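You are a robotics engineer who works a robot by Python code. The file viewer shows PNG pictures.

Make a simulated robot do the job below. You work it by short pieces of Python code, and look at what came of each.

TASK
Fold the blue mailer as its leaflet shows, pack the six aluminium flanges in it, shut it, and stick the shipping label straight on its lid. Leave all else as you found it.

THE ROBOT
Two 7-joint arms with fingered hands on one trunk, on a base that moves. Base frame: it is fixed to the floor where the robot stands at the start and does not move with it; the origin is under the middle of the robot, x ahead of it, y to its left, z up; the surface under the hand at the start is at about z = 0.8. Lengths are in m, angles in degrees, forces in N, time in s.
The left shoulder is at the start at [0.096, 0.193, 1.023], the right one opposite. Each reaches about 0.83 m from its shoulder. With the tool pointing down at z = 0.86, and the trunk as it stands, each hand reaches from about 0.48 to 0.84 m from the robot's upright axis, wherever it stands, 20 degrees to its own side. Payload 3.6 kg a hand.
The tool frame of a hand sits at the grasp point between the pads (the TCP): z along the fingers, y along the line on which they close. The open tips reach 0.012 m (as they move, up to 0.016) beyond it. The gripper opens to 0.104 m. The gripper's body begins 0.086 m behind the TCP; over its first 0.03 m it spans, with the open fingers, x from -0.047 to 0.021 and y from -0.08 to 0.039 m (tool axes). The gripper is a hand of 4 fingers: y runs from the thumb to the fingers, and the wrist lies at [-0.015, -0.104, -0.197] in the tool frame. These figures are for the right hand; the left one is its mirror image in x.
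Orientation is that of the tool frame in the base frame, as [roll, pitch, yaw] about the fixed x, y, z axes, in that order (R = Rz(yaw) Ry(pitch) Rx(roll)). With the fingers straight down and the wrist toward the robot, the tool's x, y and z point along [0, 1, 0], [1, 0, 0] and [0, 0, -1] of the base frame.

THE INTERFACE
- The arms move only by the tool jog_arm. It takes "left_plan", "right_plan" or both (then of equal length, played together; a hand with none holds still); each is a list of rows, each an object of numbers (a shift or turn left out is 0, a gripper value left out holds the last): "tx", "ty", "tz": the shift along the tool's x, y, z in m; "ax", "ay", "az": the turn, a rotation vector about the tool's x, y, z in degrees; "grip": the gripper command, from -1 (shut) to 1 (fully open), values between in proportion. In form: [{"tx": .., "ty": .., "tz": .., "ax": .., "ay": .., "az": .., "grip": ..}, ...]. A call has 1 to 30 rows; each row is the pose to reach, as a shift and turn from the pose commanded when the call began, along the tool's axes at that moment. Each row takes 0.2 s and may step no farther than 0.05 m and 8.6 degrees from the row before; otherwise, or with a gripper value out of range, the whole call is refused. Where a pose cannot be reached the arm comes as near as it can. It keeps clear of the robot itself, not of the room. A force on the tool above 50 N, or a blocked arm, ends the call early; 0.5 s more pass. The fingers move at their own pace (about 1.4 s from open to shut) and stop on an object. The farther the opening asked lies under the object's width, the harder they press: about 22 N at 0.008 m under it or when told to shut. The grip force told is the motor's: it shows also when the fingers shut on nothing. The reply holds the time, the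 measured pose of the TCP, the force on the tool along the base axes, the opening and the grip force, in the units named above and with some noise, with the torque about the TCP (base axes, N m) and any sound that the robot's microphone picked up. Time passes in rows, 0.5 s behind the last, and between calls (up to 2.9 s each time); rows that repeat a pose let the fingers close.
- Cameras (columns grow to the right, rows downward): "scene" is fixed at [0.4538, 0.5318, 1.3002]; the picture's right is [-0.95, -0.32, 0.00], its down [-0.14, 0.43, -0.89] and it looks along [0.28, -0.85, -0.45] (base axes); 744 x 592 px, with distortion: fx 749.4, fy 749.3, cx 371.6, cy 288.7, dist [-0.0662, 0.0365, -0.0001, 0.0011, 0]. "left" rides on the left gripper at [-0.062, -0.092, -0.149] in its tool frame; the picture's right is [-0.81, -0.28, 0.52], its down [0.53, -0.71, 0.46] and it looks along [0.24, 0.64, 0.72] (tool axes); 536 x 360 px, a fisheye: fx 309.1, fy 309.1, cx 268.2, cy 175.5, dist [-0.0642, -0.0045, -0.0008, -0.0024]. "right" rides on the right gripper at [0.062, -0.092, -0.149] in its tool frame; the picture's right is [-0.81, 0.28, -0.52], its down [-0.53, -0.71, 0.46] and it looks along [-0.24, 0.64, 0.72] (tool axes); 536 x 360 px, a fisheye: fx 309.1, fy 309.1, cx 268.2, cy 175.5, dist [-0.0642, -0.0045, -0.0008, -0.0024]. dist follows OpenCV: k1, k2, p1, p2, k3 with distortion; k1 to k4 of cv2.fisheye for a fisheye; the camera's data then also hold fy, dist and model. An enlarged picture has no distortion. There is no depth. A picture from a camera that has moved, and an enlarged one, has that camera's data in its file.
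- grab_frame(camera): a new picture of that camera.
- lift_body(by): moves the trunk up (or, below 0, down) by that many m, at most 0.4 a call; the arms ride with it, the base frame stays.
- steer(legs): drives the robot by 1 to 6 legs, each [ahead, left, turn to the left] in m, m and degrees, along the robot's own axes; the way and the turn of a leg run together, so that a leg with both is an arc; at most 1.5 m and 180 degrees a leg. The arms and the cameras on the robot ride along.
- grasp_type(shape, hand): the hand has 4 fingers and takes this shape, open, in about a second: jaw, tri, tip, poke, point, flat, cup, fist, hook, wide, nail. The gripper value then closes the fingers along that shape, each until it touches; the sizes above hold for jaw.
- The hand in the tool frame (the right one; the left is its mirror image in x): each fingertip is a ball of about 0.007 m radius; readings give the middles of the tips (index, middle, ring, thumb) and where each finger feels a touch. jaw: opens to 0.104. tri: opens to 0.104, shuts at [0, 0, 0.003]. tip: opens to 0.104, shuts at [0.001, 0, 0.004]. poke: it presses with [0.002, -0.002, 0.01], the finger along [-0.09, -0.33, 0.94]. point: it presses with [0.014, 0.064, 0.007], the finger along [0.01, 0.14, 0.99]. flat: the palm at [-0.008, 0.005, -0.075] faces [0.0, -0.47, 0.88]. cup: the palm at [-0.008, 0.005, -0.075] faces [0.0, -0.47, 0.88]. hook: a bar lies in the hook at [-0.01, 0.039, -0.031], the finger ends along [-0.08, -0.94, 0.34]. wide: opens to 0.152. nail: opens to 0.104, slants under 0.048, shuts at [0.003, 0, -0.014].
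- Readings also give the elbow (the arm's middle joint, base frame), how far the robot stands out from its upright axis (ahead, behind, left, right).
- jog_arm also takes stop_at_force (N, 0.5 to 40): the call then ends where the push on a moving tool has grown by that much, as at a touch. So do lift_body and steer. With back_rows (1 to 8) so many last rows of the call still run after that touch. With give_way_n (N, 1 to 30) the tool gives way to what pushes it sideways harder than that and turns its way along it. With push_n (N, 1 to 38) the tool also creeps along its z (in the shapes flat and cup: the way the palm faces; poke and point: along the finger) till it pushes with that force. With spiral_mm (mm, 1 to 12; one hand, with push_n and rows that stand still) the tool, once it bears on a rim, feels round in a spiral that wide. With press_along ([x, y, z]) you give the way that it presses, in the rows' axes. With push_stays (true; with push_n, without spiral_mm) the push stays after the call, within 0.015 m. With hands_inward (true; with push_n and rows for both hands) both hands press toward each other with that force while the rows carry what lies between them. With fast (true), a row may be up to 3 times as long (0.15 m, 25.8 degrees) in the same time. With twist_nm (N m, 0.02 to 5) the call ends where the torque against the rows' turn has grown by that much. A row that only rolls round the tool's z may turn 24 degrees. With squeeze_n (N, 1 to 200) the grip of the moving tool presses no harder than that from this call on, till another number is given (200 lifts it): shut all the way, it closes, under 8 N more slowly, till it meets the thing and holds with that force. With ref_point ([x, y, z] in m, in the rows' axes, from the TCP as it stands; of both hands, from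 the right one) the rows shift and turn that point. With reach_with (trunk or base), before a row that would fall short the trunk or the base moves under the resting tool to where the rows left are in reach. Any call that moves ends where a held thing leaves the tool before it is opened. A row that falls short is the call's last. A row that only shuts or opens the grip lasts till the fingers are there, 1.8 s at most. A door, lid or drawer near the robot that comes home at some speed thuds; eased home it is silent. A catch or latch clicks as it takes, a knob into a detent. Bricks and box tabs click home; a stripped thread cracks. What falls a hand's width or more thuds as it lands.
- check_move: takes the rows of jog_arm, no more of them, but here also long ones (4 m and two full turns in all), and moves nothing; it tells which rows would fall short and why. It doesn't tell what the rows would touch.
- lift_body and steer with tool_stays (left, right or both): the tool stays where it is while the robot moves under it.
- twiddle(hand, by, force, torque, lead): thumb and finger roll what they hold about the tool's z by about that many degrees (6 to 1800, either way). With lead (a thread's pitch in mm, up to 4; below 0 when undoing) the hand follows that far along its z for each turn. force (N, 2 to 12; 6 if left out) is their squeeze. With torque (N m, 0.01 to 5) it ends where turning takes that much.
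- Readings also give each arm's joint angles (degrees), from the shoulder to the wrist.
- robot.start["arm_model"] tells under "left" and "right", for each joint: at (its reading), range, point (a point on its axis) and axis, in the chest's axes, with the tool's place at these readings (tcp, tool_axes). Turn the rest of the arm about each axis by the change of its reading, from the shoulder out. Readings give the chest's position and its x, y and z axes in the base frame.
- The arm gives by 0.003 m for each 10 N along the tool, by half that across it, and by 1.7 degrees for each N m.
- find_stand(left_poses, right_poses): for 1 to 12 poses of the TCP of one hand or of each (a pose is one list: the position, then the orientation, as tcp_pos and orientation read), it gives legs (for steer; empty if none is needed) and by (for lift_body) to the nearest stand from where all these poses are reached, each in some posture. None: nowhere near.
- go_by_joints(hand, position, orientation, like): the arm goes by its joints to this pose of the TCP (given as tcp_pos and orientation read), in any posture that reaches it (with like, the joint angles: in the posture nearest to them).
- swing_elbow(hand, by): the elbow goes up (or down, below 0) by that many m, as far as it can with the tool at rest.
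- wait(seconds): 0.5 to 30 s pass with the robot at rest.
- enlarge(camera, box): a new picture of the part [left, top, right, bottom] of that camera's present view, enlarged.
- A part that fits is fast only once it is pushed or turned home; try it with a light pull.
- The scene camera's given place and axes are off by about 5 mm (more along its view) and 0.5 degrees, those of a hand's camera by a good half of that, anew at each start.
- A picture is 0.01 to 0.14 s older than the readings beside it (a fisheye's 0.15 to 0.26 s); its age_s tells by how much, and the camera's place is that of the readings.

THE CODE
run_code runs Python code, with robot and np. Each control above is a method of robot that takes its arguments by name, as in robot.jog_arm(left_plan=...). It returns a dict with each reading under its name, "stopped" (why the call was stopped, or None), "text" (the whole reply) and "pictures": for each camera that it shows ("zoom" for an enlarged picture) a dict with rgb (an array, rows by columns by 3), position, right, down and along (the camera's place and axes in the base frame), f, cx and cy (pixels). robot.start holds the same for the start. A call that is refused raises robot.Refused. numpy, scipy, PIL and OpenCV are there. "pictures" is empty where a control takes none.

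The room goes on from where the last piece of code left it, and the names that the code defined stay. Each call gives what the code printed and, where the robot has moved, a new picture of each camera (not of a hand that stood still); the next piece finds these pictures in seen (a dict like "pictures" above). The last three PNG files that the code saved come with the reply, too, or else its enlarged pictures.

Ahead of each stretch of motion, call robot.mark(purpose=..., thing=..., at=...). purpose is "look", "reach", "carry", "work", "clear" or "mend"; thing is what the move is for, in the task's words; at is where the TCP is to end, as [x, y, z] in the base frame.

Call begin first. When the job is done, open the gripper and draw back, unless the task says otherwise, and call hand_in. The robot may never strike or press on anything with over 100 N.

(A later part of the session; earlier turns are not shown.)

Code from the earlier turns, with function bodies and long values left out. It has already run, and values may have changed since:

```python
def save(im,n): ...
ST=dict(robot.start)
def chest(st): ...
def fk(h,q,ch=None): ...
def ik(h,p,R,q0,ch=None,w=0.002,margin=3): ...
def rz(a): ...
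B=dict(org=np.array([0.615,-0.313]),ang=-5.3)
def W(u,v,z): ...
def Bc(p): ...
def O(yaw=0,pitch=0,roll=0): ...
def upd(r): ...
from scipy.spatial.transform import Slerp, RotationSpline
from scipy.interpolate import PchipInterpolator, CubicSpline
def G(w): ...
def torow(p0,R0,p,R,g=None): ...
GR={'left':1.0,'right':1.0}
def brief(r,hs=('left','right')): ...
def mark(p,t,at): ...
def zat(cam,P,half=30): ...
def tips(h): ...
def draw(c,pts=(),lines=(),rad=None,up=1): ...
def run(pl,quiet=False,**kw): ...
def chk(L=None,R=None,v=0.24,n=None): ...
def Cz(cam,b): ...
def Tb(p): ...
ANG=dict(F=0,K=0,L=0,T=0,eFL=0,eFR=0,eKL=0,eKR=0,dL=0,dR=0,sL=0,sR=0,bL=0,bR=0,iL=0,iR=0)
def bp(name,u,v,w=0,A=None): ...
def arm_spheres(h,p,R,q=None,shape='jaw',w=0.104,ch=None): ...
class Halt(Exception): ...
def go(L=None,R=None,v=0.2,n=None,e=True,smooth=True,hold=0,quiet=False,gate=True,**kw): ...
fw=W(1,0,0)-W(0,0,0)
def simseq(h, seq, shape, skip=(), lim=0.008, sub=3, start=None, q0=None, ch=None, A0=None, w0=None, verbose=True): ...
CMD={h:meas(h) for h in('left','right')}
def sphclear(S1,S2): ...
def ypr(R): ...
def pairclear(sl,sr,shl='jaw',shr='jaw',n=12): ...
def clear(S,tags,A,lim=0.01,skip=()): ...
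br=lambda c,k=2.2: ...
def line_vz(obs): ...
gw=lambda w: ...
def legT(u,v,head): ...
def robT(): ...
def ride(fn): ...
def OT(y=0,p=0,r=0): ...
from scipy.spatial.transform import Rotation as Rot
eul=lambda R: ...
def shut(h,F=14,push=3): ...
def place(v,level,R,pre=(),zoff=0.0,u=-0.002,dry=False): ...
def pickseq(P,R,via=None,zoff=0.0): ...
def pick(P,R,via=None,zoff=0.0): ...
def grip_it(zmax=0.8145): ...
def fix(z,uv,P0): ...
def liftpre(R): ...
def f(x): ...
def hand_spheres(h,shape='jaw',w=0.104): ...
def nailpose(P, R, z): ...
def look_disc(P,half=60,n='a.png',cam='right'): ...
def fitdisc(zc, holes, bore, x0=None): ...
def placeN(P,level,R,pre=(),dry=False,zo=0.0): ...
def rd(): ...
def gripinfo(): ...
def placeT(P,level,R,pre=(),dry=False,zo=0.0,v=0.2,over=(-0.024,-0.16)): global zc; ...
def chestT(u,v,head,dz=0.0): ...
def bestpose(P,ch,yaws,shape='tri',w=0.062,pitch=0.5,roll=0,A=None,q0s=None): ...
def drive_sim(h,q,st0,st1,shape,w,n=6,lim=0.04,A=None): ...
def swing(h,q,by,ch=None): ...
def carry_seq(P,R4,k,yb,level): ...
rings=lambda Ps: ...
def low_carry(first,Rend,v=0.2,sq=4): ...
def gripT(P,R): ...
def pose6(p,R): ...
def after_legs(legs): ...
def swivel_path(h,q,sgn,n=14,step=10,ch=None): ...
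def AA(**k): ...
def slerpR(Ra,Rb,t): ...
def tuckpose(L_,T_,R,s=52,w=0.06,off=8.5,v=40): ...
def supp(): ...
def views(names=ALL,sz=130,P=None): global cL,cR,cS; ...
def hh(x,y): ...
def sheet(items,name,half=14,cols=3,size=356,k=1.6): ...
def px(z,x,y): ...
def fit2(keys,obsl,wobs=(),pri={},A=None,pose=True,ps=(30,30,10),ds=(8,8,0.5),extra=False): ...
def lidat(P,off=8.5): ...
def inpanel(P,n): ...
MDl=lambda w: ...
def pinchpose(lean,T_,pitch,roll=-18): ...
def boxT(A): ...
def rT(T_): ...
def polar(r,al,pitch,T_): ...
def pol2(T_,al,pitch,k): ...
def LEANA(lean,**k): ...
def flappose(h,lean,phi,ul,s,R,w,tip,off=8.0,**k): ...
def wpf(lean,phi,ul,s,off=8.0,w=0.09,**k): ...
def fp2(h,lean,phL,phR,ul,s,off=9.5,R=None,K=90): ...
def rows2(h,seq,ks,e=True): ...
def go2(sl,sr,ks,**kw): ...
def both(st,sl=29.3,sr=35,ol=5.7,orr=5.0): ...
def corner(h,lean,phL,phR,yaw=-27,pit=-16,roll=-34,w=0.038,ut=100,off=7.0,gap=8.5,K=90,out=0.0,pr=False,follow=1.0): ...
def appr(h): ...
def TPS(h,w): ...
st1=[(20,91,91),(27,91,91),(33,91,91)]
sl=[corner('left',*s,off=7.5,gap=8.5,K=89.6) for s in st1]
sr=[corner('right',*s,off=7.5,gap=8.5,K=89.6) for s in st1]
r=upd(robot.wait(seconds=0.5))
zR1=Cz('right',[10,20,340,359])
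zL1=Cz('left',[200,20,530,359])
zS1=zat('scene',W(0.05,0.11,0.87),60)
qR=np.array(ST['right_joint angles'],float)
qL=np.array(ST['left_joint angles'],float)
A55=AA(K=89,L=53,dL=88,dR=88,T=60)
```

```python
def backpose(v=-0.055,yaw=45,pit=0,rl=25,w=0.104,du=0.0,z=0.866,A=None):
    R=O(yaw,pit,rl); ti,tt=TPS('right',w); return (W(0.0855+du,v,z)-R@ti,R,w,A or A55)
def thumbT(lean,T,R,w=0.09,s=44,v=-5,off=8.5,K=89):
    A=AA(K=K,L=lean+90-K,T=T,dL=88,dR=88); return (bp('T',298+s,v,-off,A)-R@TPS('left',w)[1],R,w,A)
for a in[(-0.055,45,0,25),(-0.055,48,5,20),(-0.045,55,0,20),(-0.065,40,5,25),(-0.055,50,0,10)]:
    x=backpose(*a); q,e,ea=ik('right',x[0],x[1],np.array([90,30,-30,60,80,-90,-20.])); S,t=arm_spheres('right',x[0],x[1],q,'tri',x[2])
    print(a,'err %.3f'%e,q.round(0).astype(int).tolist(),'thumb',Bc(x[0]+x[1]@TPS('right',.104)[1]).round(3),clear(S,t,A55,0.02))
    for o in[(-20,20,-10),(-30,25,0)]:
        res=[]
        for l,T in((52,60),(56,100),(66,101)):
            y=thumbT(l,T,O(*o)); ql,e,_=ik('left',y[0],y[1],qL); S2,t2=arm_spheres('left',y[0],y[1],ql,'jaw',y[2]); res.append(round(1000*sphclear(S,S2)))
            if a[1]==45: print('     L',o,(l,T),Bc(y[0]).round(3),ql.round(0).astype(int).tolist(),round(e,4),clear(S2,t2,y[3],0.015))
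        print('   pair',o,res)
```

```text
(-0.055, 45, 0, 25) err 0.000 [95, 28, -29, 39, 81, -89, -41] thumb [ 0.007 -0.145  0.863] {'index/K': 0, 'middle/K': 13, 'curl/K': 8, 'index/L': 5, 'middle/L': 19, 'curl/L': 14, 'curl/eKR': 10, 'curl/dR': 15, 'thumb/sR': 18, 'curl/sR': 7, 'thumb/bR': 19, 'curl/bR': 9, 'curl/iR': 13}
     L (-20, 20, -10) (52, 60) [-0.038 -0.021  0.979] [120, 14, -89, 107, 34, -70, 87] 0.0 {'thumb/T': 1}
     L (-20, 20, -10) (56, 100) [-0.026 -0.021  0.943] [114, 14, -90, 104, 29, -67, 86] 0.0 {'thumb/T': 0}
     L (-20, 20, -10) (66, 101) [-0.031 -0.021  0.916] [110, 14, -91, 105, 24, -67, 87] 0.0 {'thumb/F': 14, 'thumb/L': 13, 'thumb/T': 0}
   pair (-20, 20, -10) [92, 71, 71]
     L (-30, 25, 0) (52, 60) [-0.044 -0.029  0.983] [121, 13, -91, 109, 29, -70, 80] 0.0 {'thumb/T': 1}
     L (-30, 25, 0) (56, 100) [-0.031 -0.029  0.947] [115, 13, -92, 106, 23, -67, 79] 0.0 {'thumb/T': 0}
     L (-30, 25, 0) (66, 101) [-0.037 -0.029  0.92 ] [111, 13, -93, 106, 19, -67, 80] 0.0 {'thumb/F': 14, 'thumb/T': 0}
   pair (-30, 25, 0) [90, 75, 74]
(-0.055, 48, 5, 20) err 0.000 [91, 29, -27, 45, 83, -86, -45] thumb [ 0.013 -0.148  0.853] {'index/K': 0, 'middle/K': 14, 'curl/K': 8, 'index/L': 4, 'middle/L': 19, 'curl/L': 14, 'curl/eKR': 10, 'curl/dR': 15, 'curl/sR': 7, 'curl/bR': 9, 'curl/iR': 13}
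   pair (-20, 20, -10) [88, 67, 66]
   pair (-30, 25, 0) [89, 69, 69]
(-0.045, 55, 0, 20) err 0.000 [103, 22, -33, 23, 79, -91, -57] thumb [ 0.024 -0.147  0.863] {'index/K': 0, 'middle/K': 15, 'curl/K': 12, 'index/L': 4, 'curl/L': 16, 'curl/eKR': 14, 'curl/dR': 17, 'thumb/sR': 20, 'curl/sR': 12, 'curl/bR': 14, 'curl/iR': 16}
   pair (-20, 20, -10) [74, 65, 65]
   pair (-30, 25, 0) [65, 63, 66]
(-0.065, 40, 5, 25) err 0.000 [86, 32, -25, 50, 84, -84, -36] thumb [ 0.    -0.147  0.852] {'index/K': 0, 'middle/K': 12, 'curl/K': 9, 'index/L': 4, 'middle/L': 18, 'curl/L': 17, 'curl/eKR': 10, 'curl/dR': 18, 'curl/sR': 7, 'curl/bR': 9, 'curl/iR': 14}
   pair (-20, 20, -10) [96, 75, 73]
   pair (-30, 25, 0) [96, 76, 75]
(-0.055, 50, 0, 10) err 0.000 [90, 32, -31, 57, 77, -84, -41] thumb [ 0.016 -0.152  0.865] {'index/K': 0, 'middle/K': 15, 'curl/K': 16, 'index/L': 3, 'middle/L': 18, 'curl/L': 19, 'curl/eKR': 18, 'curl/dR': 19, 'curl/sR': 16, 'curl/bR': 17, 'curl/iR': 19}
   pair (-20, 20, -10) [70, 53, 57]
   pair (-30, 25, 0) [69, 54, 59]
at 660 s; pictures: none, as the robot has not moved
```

```python
def onlid(h,lean,fl,w,vi,ul=88,gap=6.5):
    sg=1 if h=='left' else -1; R=corner(h,fl,91,91)[1]; A=AA(K=89.6,L=lean+0.4,dL=88,dR=88)
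    return (bp('L',151.5+ul,sg*vi,-gap,A)-R@TPS(h,w)[0],R,w,A)
sB={}
for h,sh in(('left','jaw'),('right','tri')):
    sB[h]=[corner(h,41,91,91,off=7.5,gap=8,K=89.6),corner(h,49,90,90,off=7.5,gap=7.5,K=89.6),onlid(h,57,50,0.046,88),onlid(h,64,50,0.056,90),onlid(h,70,50,0.062,91)]
    for x in sB[h]: print(Bc(x[0]).round(3),ypr(x[1]).round(0),'th',Bc(x[0]+x[1]@TPS(h,x[2])[1]).round(3))
    simseq(h,sB[h],sh,lim=0.01,w0=.038)
```

```text
[0.004 0.102 0.941] [-28.  21. -15.] th [-0.018  0.113  0.929]
[-0.005  0.103  0.93 ] [-30.  28. -11.] th [-0.025  0.114  0.915]
[-0.017  0.107  0.918] [-30.  29. -11.] th [-0.039  0.119  0.9  ]
[-0.027  0.111  0.906] [-30.  29. -11.] th [-0.053  0.126  0.886]
[-0.033  0.113  0.896] [-30.  29. -11.] th [-0.062  0.129  0.875]
left ikerr 0.0000 [97, 44, -85, 120, 14, -42, 74] {'index/L': (-2, 3.0), 'middle/L': (-2, 5.0), 'middle/dL': (-1, 4.7), 'thumb/dL': (-1, 0.3), 'ring/L': (7, 5.0), 'ring/dL': (8, 4.7), 'index/dL': (9, 4.0), 'thumb/sL': (2, 4.7), 'thumb/bL': (2, 4.7), 'thumb/eFL': (6, 4.7), 'thumb/iL': (8, 4.7)}
[ 0.005 -0.102  0.942] [28. 21. 15.] th [-0.017 -0.113  0.93 ]
[-0.004 -0.103  0.931] [30. 28. 11.] th [-0.024 -0.113  0.916]
[-0.015 -0.11   0.917] [30. 29. 11.] th [-0.037 -0.122  0.9  ]
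[-0.025 -0.114  0.906] [30. 29. 11.] th [-0.051 -0.128  0.886]
[-0.031 -0.116  0.896] [30. 29. 11.] th [-0.06  -0.132  0.874]
right ikerr 0.0000 [42, 48, -2, 107, 84, -51, -22] {'index/L': (-2, 3.0), 'middle/L': (-2, 5.0), 'middle/dR': (-1, 4.3), 'thumb/dR': (-1, 0.3), 'index/dR': (8, 4.3), 'thumb/sR': (4, 4.7), 'thumb/bR': (4, 4.7), 'thumb/eFR': (8, 4.7)}
at 660 s; pictures: none, as the robot has not moved
```

```python
for h in sB: sB[h][2:]=[onlid(h,57,50,0.048,88),onlid(h,64,50,0.062,90),onlid(h,70,50,0.068,91)]
def rows2(h,seq,ks,grip=False):
    P=np.array([CMD[h][0]]+[x[0] for x in seq]); rot=Rot.from_matrix(np.array([CMD[h][1]]+[x[1] for x in seq])); s=np.r_[0,np.cumsum(ks)].astype(float); n=int(s[-1])
    ss=np.arange(1,n+1,dtype=float); fp=PchipInterpolator(s,P,axis=0); fr=Slerp(s,rot); gs=[GR[h]]+[G(x[2]) for x in seq]
    return [torow(CMD[h][0],CMD[h][1],fp(x),fr(x).as_matrix(),float(np.interp(x,s,gs)) if grip else None) for x in ss]
def go2(sl,sr,ks,grip=False,**kw):
    pl={}
    if sl: pl['left_plan']=rows2('left',sl,ks,grip)
    if sr: pl['right_plan']=rows2('right',sr,ks,grip)
    t=robot.check_move(**pl)['text']
    if 'every row is in reach' not in t: raise Halt(t)
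    return run(pl,**kw)
mark('work','lid of the blue mailer',sB['right'][-1][0])
r=go2(sB['left']+sB['left'][-1:],sB['right']+sB['right'][-1:],[2,2,2,2,2,1],grip=True)
ANG.update(sB['left'][-1][3]); views()
for h,pn in(('left','dL'),('right','dR')): print('thumb',Bc(tips(h)[3]).round(3),'index',inpanel(tips(h)[0],'L'),'middle',inpanel(tips(h)[1],'L'))
```

```text
L uvz [-36.9 115.1 896.3] ypr [-30.   28.6 -10.5] F [ 0.7 -0.3  1.3] w 0.0707 gf 0.0 q [98, 45, -86, 120, 14, -42, 76] elb [-0.26  0.53  1.04]
R uvz [ -34.1 -117.4  895.5] ypr [29.7 28.7 10.7] F [0.6 0.9 2.4] w 0.0685 gf 0.1 q [42, 49, -1, 106, 85, -51, -23] elb [-0.44 -0.29  0.93]
  t | 662.5 | left_touch: [[-0.0072, 0.04, 0.0079], -, -, -] | right_touch: [[0.0092, 0.0383, 0.0065], [-0.0078, 0.0382, 0.0084], -, -] | left joints allow a turn about the tool's z of: [320.0, -120.0] | right joints allow a turn about the tool's z of: [170.0, -160.0]
thumb [-0.068  0.132  0.874] index [240.7  89.9  -8.3] middle [230.5 104.   -8.7]
thumb [-0.065 -0.135  0.873] index [238.1 -90.5  -7.9] middle [ 228.7 -104.6   -9.1]
at 663 s; pictures: scene, right, left, a.png, b.png, c.png
```

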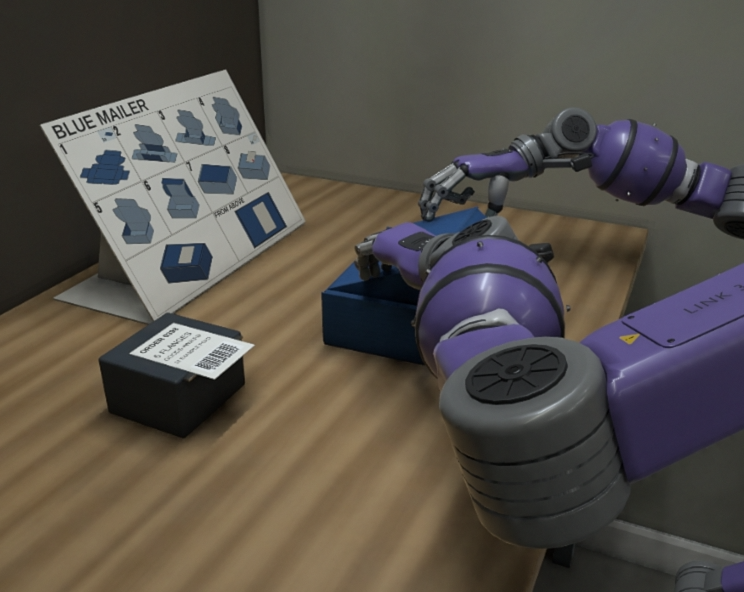

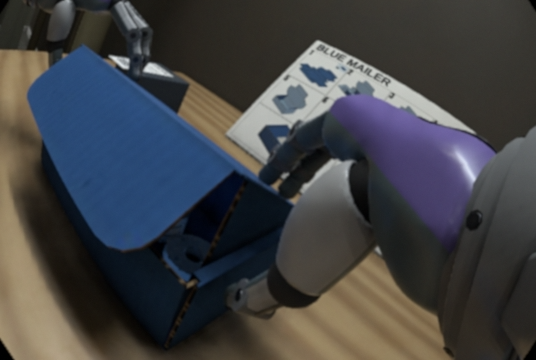

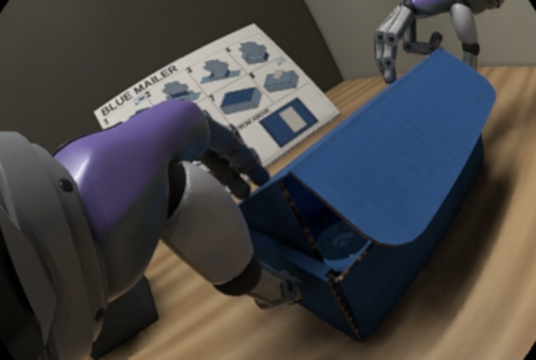

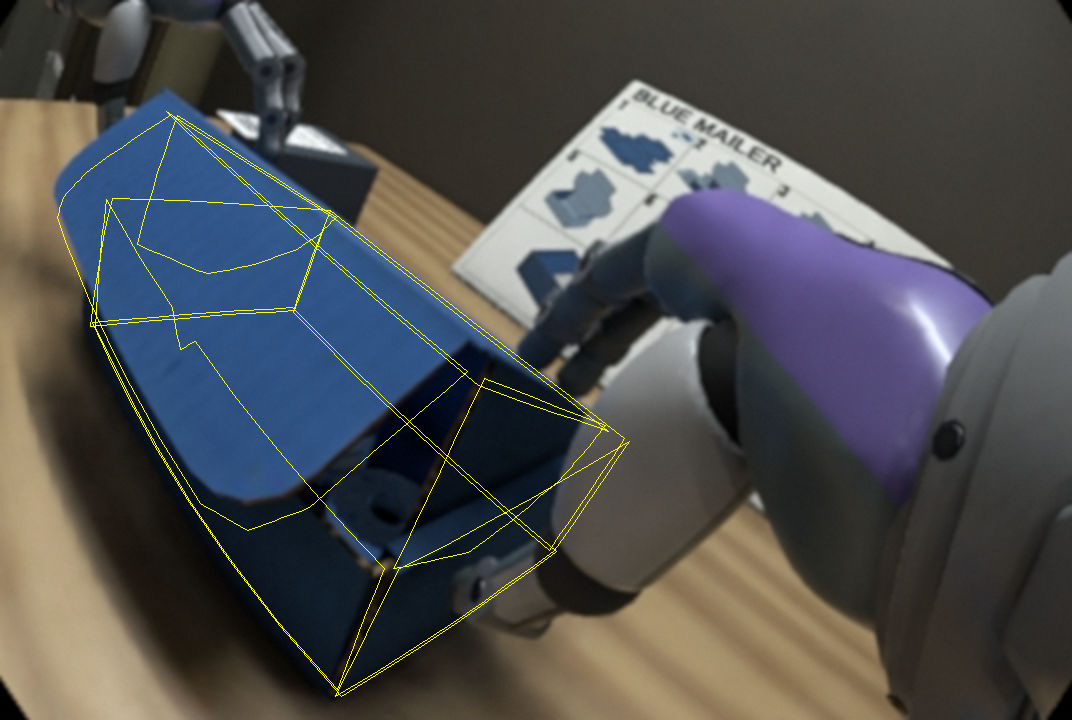

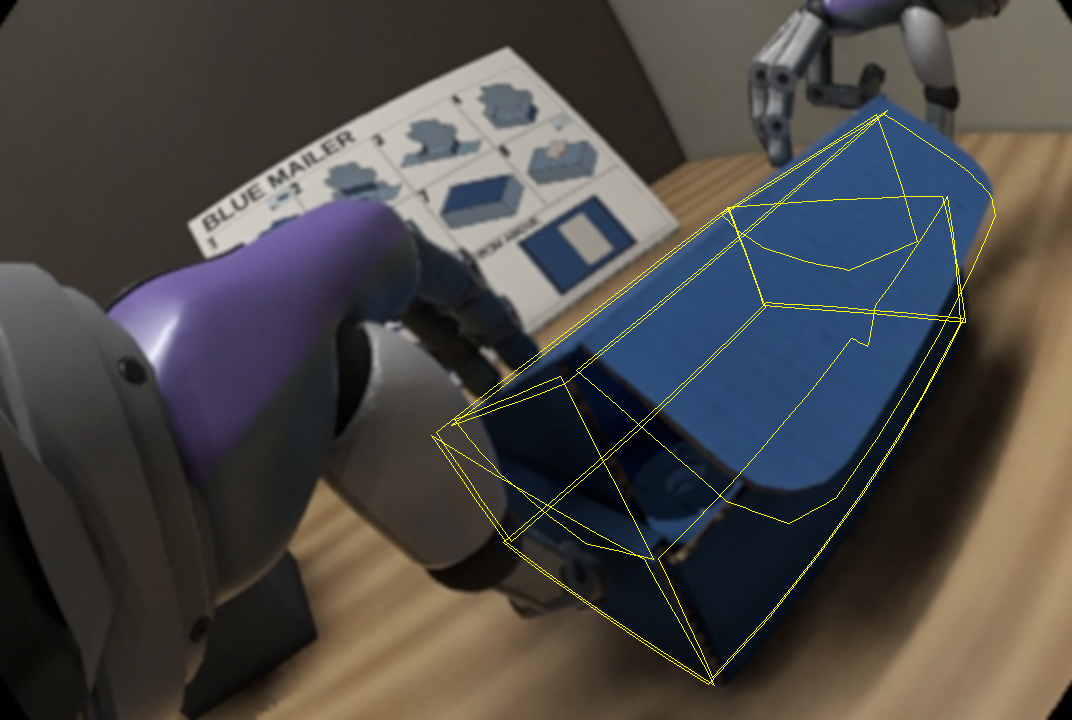

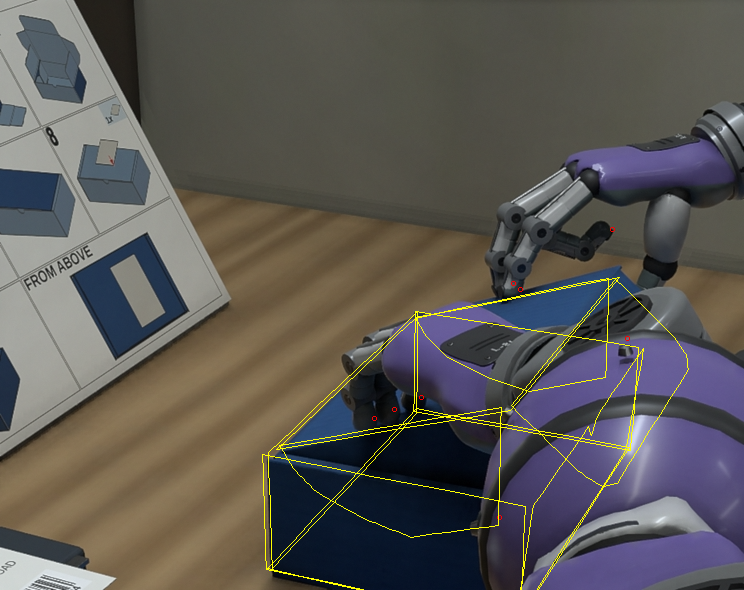

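```python
A=AA(L=66.5)
its=[('right',bp('L',298,-107,0,A)),('right',bp('L',298,107,0,A)),('right',bp('F',-151,-115,0,A)),('right',bp('floor',-76,-120,-1.5,A)),('left',bp('L',298,107,0,A)),('left',bp('L',298,-107,0,A)),('left',bp('F',-151,115,0,A)),('left',bp('floor',-76,120,-1.5,A)),('scene',bp('sL',76,193,-1.5,A)),('scene',bp('floor',76,120,-1.5,A)),('scene',bp('L',298,-107,0,A)),('right',bp('T',363,-96,0,A))]
zs=sheet(its,'a.png',half=22,cols=4,size=300,k=2.2)
```

```text
at 663 s; pictures: a.png
```

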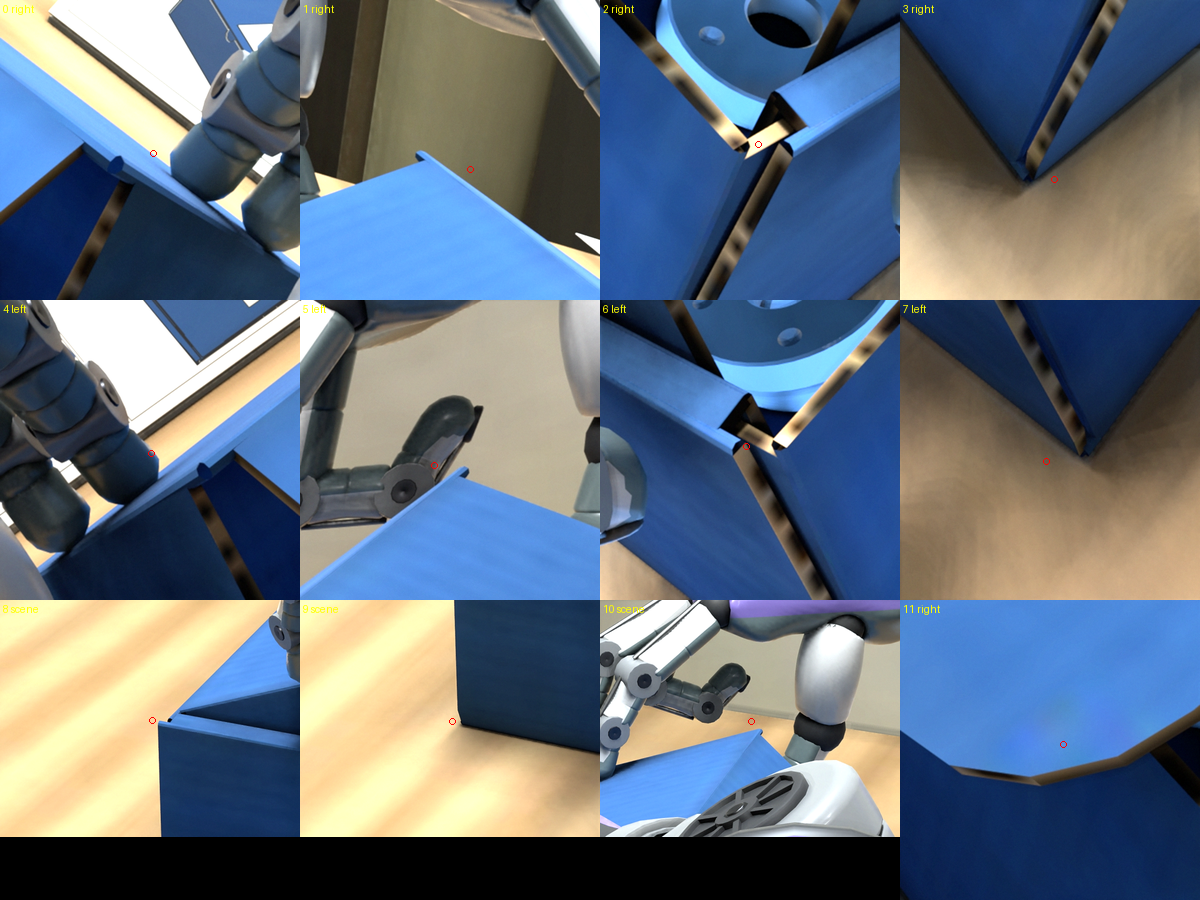

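```python
pts=[(0,117,163,'L',(298,-107,0)),(1,421,157,'L',(298,107,0)),(2,745,150,'F',(-151,-115,0)),(3,1028,183,'floor',(-76,-120,-1.5)),(4,204,470,'L',(298,107,0)),(5,464,472,'L',(298,-107,0)),(6,777,447,'F',(-151,115,0)),(7,1087,458,'floor',(-76,120,-1.5)),(8,159,722,'sL',(76,193,-1.5)),(9,461,725,'floor',(76,120,-1.5)),(10,761,732,'L',(298,-107,0)),(11,1037,782,'T',(363,-96,0))]
obs=[(zs[i],px(zs[i],x,y),n,q) for i,x,y,n,q in pts]
A=AA(L=66.5); fit2(['K','L','T','F','ext','kz'],obs,A=A,pri={'K':(90,3),'ext':(2.4,1.),'kz':(-1,1.)},ds=(3,3,0.3)); print(' lean',round(A['L']+A['K']-90,1)); ANG.update(A)
for h in('left','right'): print('index',inpanel(tips(h)[0],'L'),'middle',inpanel(tips(h)[1],'L'))
```

```text
{'K': 91.1, 'L': 66.0, 'T': 61.5, 'F': 85.6, 'ext': 2.5, 'kz': -1.0} pose [ 0.694  -0.3679] -3.18 moved [-4.4  1.1  0.8] soff [-0.0054 -0.0028  0.0044] extra [0. 0.] res mm [1.1 1.5 0.6 2.4 1.4 1.3 1.7 4.2 1.  0.4 1.9 2.1]
 lean 67.0
index [233.9  89.1  -6.3] middle [223.6 103.   -7.4]
index [233.6 -91.3  -5.2] middle [ 224.4 -105.6   -6.8]
at 663 s; pictures: none, as the robot has not moved
```

```python
A50=AA(K=90,L=47,T=61); A58=AA(K=90,L=58,T=61)
def byidx(h,P,R,w,A,k=0): return (P-R@TPS(h,w)[k],R,w,A)
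RBk=O(46,3,16); R0=CMD['right'][1]
tR=[byidx('right',W(0.008,-0.096,0.945),slerpR(R0,RBk,.2),0.08,A50),byidx('right',W(0.062,-0.082,0.935),slerpR(R0,RBk,.65),0.098,A50),byidx('right',W(0.094,-0.063,0.898),RBk,0.104,A50),byidx('right',W(0.090,-0.058,0.866),RBk,0.104,A50)]
RT=O(-22,22,-8); R0=CMD['left'][1]
tL=[byidx('left',W(-0.062,0.138,0.93),slerpR(R0,RT,.2),0.076,A50,1),byidx('left',W(-0.072,0.128,0.985),slerpR(R0,RT,.5),0.085,A50,1),byidx('left',W(-0.078,0.07,0.998),slerpR(R0,RT,.8),0.09,A50,1),byidx('left',W(-0.080,-0.005,0.992),RT,0.09,A50,1)]
simseq('right',tR,'tri',lim=0.012); simseq('left',tL,'jaw',lim=0.012)
print(pairclear(tL,tR,'jaw','tri'))
chk(L=[(x[0],x[1],G(x[2])) for x in tL],R=[(x[0],x[1],G(x[2])) for x in tR],v=0.12)
```

```text
right ikerr 0.0000 [89, 32, -30, 53, 81, -83, -40] {'index/L': (-4, 1.0), 'middle/L': (2, 0.3), 'index/dR': (3, 1.0), 'middle/dR': (3, 0.3), 'index/K': (5, 4.0), 'curl/sR': (12, 4.0)}
left ikerr 0.0000 [120, 13, -84, 108, 35, -74, 82] {'index/L': (5, 0.3), 'middle/L': (7, 0.3), 'index/dL': (11, 0.3), 'middle/dL': (7, 0.3)}
[152, 161, 164, 166, 169, 169, 160, 144, 131, 118, 105, 94]
['every row is in reach']
at 663 s; pictures: scene
```

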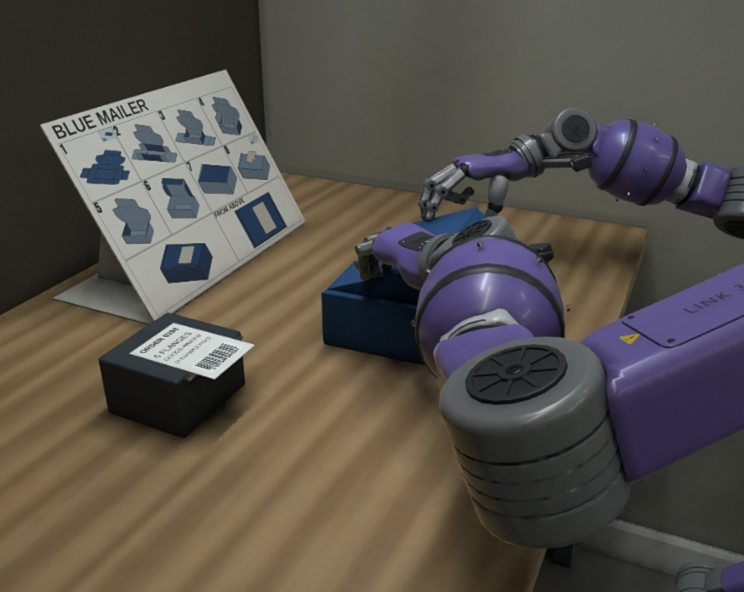

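```python
tR[0]=byidx('right',W(0.010,-0.096,0.949),tR[0][1],0.08,A50)
mark('reach','tuck flap and back wall of the blue mailer',tL[-1][0])
r=go(L=[(x[0],x[1],G(x[2])) for x in tL],R=[(x[0],x[1],G(x[2])) for x in tR],v=0.12,hold=1)
ANG.update(A50); views()
print(ST['left_fingertips'],ST['right_fingertips'])
```

```text
L uvz [ -34.9  -23.2 1014.3] ypr [-21.8  22.1  -8.2] F [ 1.  -0.6 -0.1] w 0.0918 gf 0.0 q [119, 13, -84, 108, 34, -74, 82] elb [-0.17  0.37  1.12]
R uvz [  56.2 -107.   863.5] ypr [46.   2.8 16.1] F [-0.3 -0.6  1.1] w 0.1024 gf 0.0 q [89, 32, -30, 52, 82, -83, -41] elb [-0.26 -0.21  1.01]
  t | 665.6 | left joints allow a turn about the tool's z of: [50.0, -120.0] | right joints allow a turn about the tool's z of: [100.0, -20.0]
[[-0.0055, 0.0522, 0.0034], [0.0115, 0.052, 0.0039], [0.0268, 0.0523, -0.0002], [-0.0002, -0.0532, 0.003]] [[0.0084, 0.0597, 0.003], [-0.0087, 0.0595, 0.0032], [-0.0243, -0.0071, -0.055], [-0.0001, -0.0591, 0.0019]]
at 666 s; pictures: scene, right, left, a.png, b.png, c.png
```

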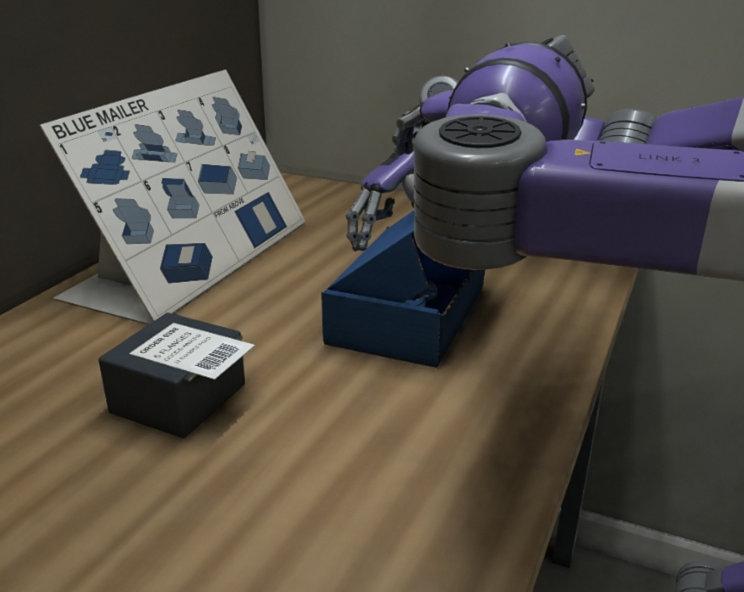

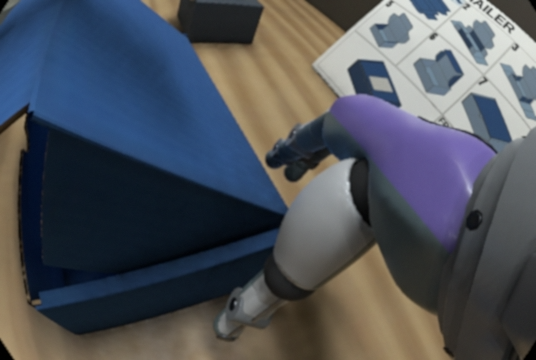

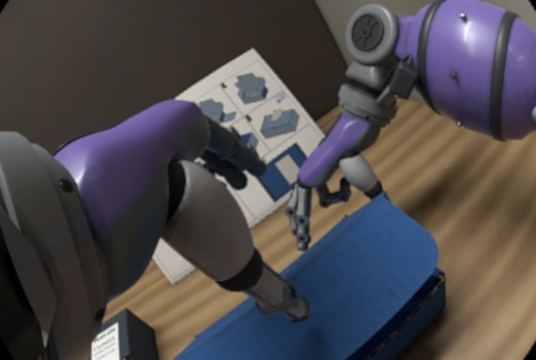

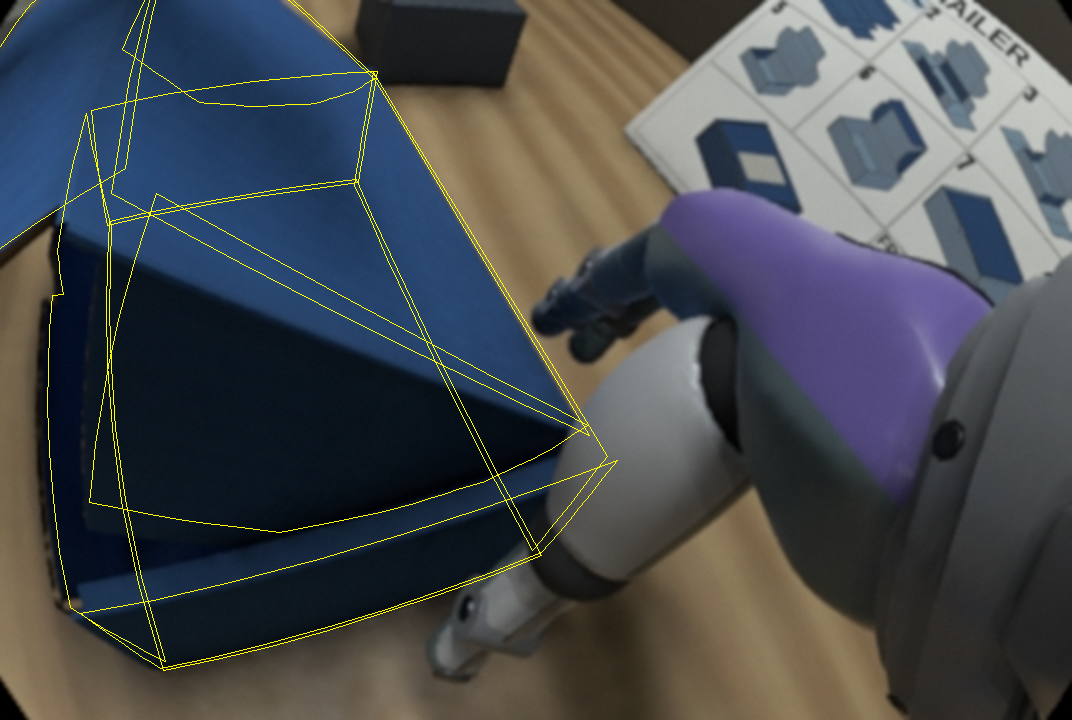

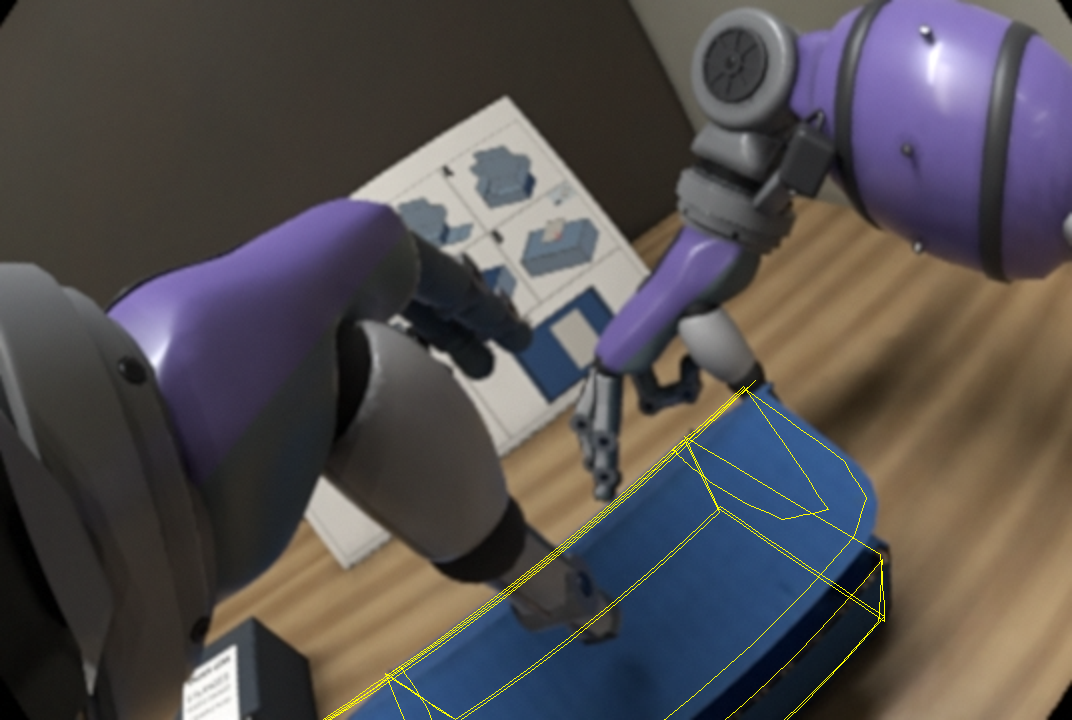

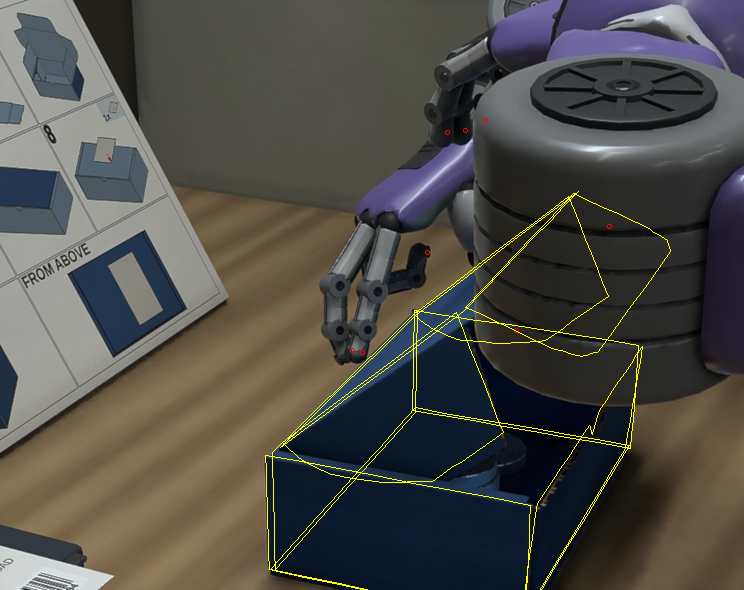

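```python
A=AA(L=53)
its=[('right',bp('L',298,-107,0,A)),('right',bp('dR',270,-172,0,A)),('right',bp('F',-151,-115,0,A)),('right',bp('floor',-76,-120,-1.5,A)),('left',bp('L',298,-107,0,A)),('left',bp('T',363,-96,0,A)),('left',bp('F',-151,-115,0,A)),('right',bp('K',151.5,115,0,A)),('scene',bp('sL',76,193,-1.5,A)),('scene',bp('floor',-76,120,-1.5,A)),('scene',bp('dL',270,172,0,A)),('scene',bp('F',-151,115,0,A))]
zs=sheet(its,'a.png',half=22,cols=4,size=300,k=2.2)
```

```text
at 666 s; pictures: a.png
```

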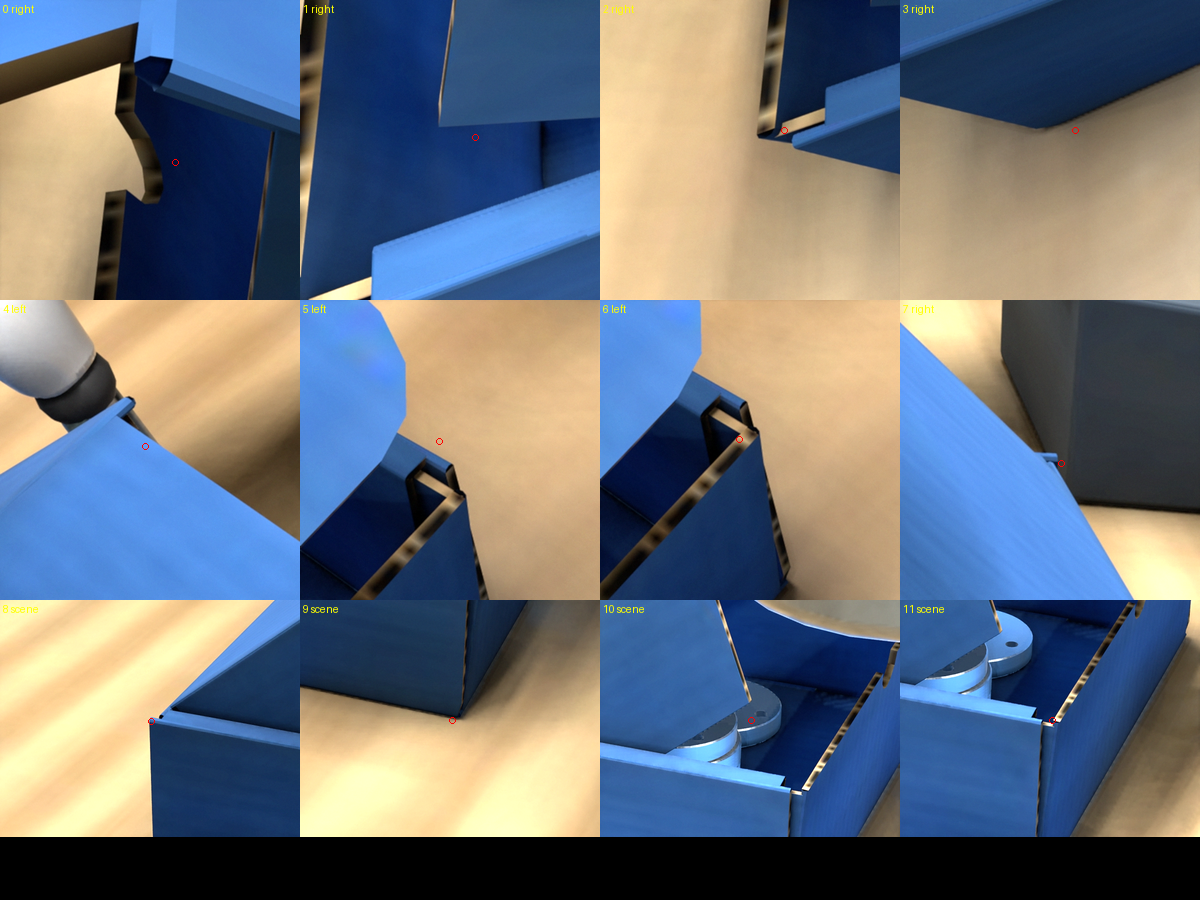

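```python
pts=[(0,150,73,'L',(298,-107,0)),(1,440,125,'dR',(270,-172,-1.5)),(2,768,133,'F',(-151,-115,0)),(3,1040,129,'floor',(-76,-120,-1.5)),(4,131,403,'L',(298,-107,0)),(5,385,457,'T',(368.8,-76,-1.5)),(5,406,416,'T',(366.8,-86,-1.5)),(6,756,432,'F',(-151,-115,0)),(8,150,722,'sL',(76,193,-1.5)),(9,460,717,'floor',(-76,120,-1.5)),(10,750,700,'dL',(270,172,0)),(11,1054,723,'F',(-151,115,0))]
obs=[(zs[i],px(zs[i],x,y),n,q) for i,x,y,n,q in pts]
A=AA(L=53); fit2(['K','L','T','F','dL','dR','ext','kz'],obs,A=A,pri={'K':(90,3),'ext':(2.4,1.),'kz':(-1,1.),'dL':(88,2),'dR':(88,2)},ds=(3,3,0.3),ps=(3,3,1)); print(' lean',round(A['L']+A['K']-90,1)); ANG.update(A)
print('right index',inpanel(tips('right')[0],'K'),'left thumb',inpanel(tips('left')[3],'T'))
def gapT(A):
    # distance of the tuck's outer tip from the front wall's inner face, and its height over the wall's top
    P=bp('T',368.8,0,-1.5,A); T=boxT(A)['F']; q=(np.linalg.inv(T)@np.r_[P,1])[:3]*1000; return round(q[2]-1.5,1),round(-q[0]-151,1)
for l,T in[(52,61),(54,80),(55,95),(56,103),(60,103),(63,103),(66,103),(68,101),(63,99),(90,90)]: print(l,T,gapT(AA(L=l+90-ANG['K'],T=T)))
```

```text
{'K': 89.2, 'L': 50.4, 'T': 49.5, 'F': 86.8, 'dL': 87.4, 'dR': 88.5, 'ext': 2.8, 'kz': -0.3} pose [ 0.6906 -0.3685] -3.42 moved [-3.4 -0.6 -0.2] soff [-0.0066 -0.0037  0.0019] extra [0. 0.] res mm [1.1 1.1 1.1 3.8 1.9 1.4 1.4 2.6 2.2 2.2 0.2 0.9]
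 lean 49.6
right index [141.3 -56.6 -17.9] left thumb [334.5  -5.3 -24.9]
52 61 (np.float64(-23.9), np.float64(67.3))
54 80 (np.float64(-14.7), np.float64(40.7))
55 95 (np.float64(-1.8), np.float64(25.4))
56 103 (np.float64(6.2), np.float64(17.8))
60 103 (np.float64(4.8), np.float64(7.3))
63 103 (np.float64(4.2), np.float64(-0.6))
66 103 (np.float64(4.0), np.float64(-8.5))
68 101 (np.float64(1.7), np.float64(-13.2))
63 99 (np.float64(-0.5), np.float64(1.1))
90 90 (np.float64(1.0), np.float64(-70.8))
at 666 s; pictures: none, as the robot has not moved
```

```python
def TPS(h,w):
    if h=='left': return np.array([-0.005,w/2+0.007,0.0036]),np.array([0.0,-(w/2+0.008),0.003])
    return np.array([0.0086,w/2+0.0075,0.0033]),np.array([0.0,-(w/2+0.0075),0.0025])
sT=[thumbT(l,T,RT,s=s,off=o,K=89.2) for l,T,s,o in[(50,50,42,10),(52,63,43,8),(54,78,44,7.5),(55,91,44,7),(56,101,44,7)]]
pR,RR_=CMD['right']; pB=pR-fw()*0.008 if callable(fw) else pR-(rz(B['ang'])@[1,0,0])*0.008
sK=[(pR*.4+pB*.6,RR_,.104),(pB,RR_,.104)]+[(pB,RR_,.104)]*3
for x in sT: print(Bc(x[0]+x[1]@TPS('left',.09)[1]).round(4))
simseq('left',sT,'jaw',lim=0.012)
mark('work','tuck flap of the blue mailer',sT[-1][0])
r=go2(sT+sT[-1:],sK+sK[-1:],[2,2,2,2,2,1])
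ANG.update(sT[-1][3]); views()
print('right index',inpanel(tips('right')[0],'K'),'left thumb',inpanel(tips('left')[3],'T'))
```

```text
[-0.0804 -0.005   0.9745]
[-0.0829 -0.005   0.9569]
[-0.0814 -0.005   0.9398]
[-0.0756 -0.005   0.929 ]
[-0.0703 -0.005   0.9217]
left ikerr 0.0000 [112, 14, -90, 107, 25, -70, 85] {'thumb/T': (-2, 5.0)}
L uvz [-25.3 -23.6 946.5] ypr [-21.6  21.9  -8.1] F [-3.1  1.5  1.3] w 0.0905 gf 0.1 q [113, 14, -90, 106, 26, -69, 86] elb [-0.17  0.37  1.09]
R uvz [  52.1 -107.3  863.4] ypr [46.2  2.7 16. ] F [ 0.2 -0.9 -0.1] w 0.1023 gf 0.0 q [88, 33, -30, 56, 82, -83, -39] elb [-0.26 -0.22  1.  ]
  t | 668.3 | left_touch: [-, -, -, [0.0033, -0.0512, 0.0081]] | right_touch: [[0.0128, 0.0517, -0.0045], -, -, -] | left joints allow a turn about the tool's z of: [50.0, -120.0] | right joints allow a turn about the tool's z of: [150.0, -20.0]
right index [140.1 -58.2 -10.1] left thumb [340.8  -4.9  -9.4]
at 668 s; pictures: scene, right, left, a.png, b.png, c.png
```

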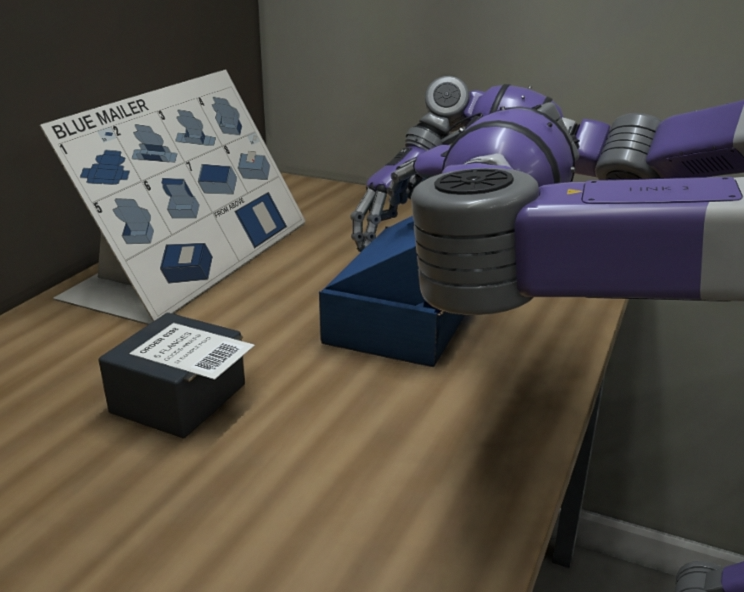

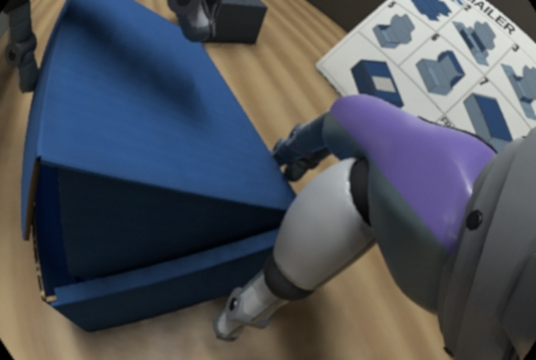

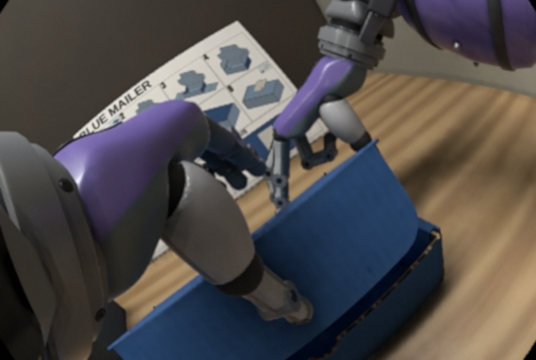

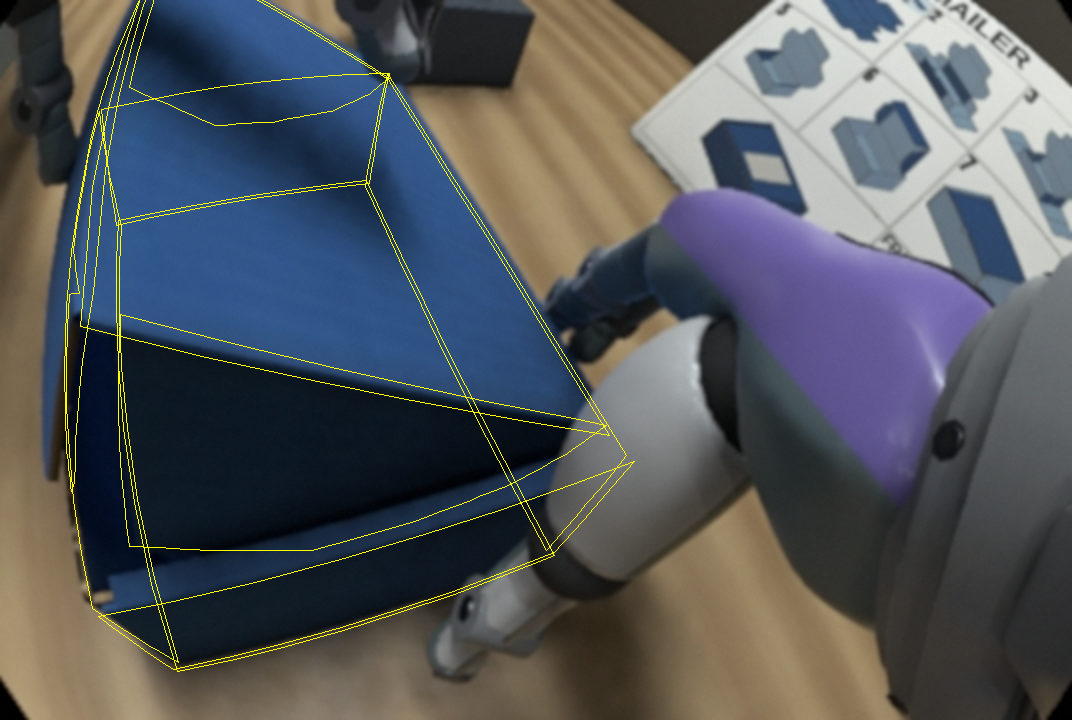

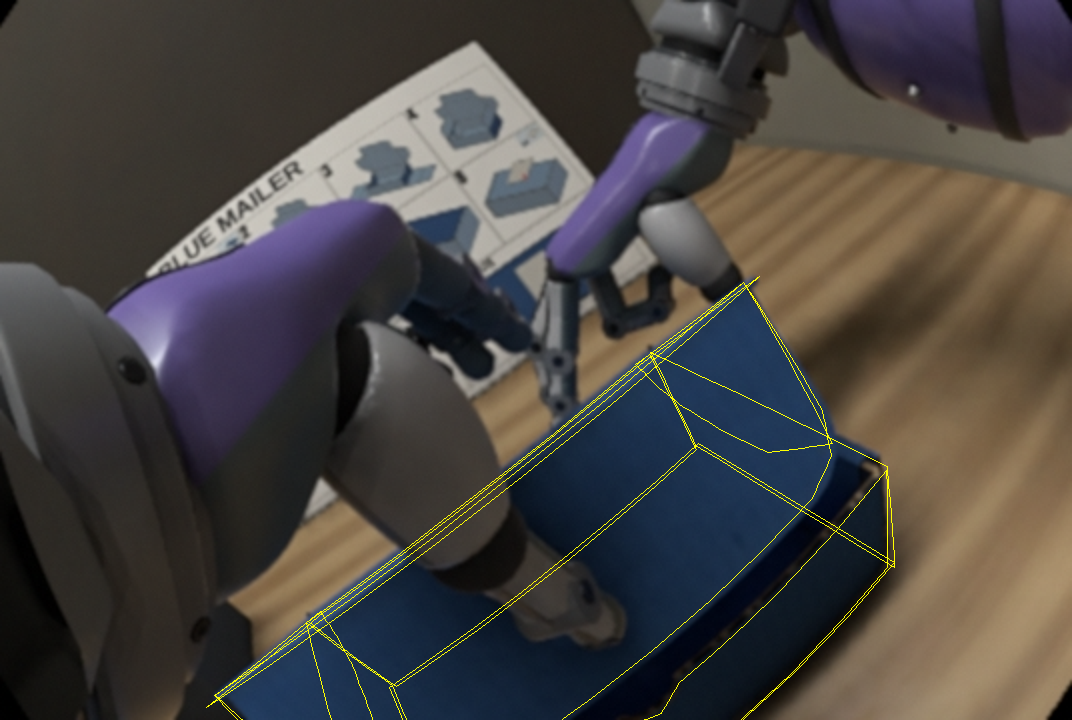

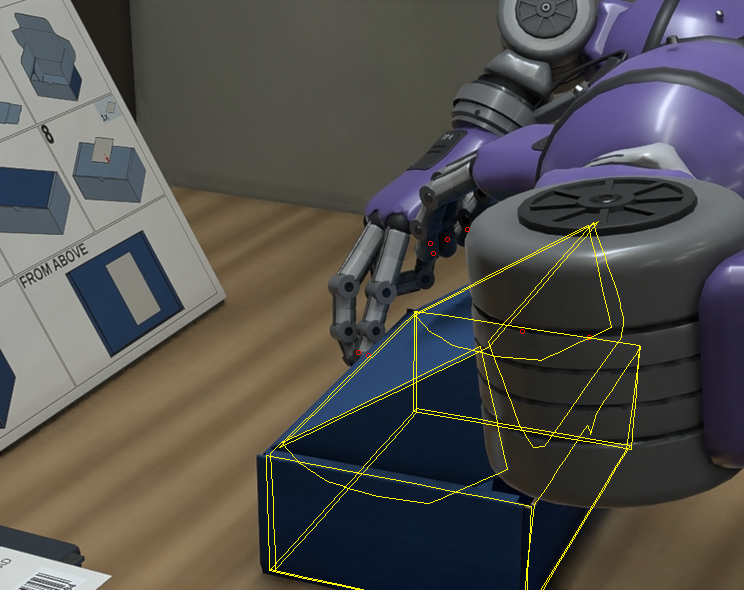

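```python
A=AA(T=95)
its=[('right',bp('L',298,-107,0,A)),('right',bp('T',365,-88,0,A)),('right',bp('F',-151,-115,0,A)),('right',bp('floor',-76,-120,-1.5,A)),('left',bp('L',298,-107,0,A)),('left',bp('T',363,-96,0,A)),('left',bp('L',298,107,0,A)),('left',bp('F',-145,0,0,A)),('scene',bp('sL',76,193,-1.5,A)),('scene',bp('floor',-76,120,-1.5,A)),('right',bp('K',151.5,115,0,A)),('scene',bp('F',-151,115,0,A))]
zs=sheet(its,'a.png',half=26,cols=4,size=300,k=2.2)
```

```text
at 668 s; pictures: a.png
```

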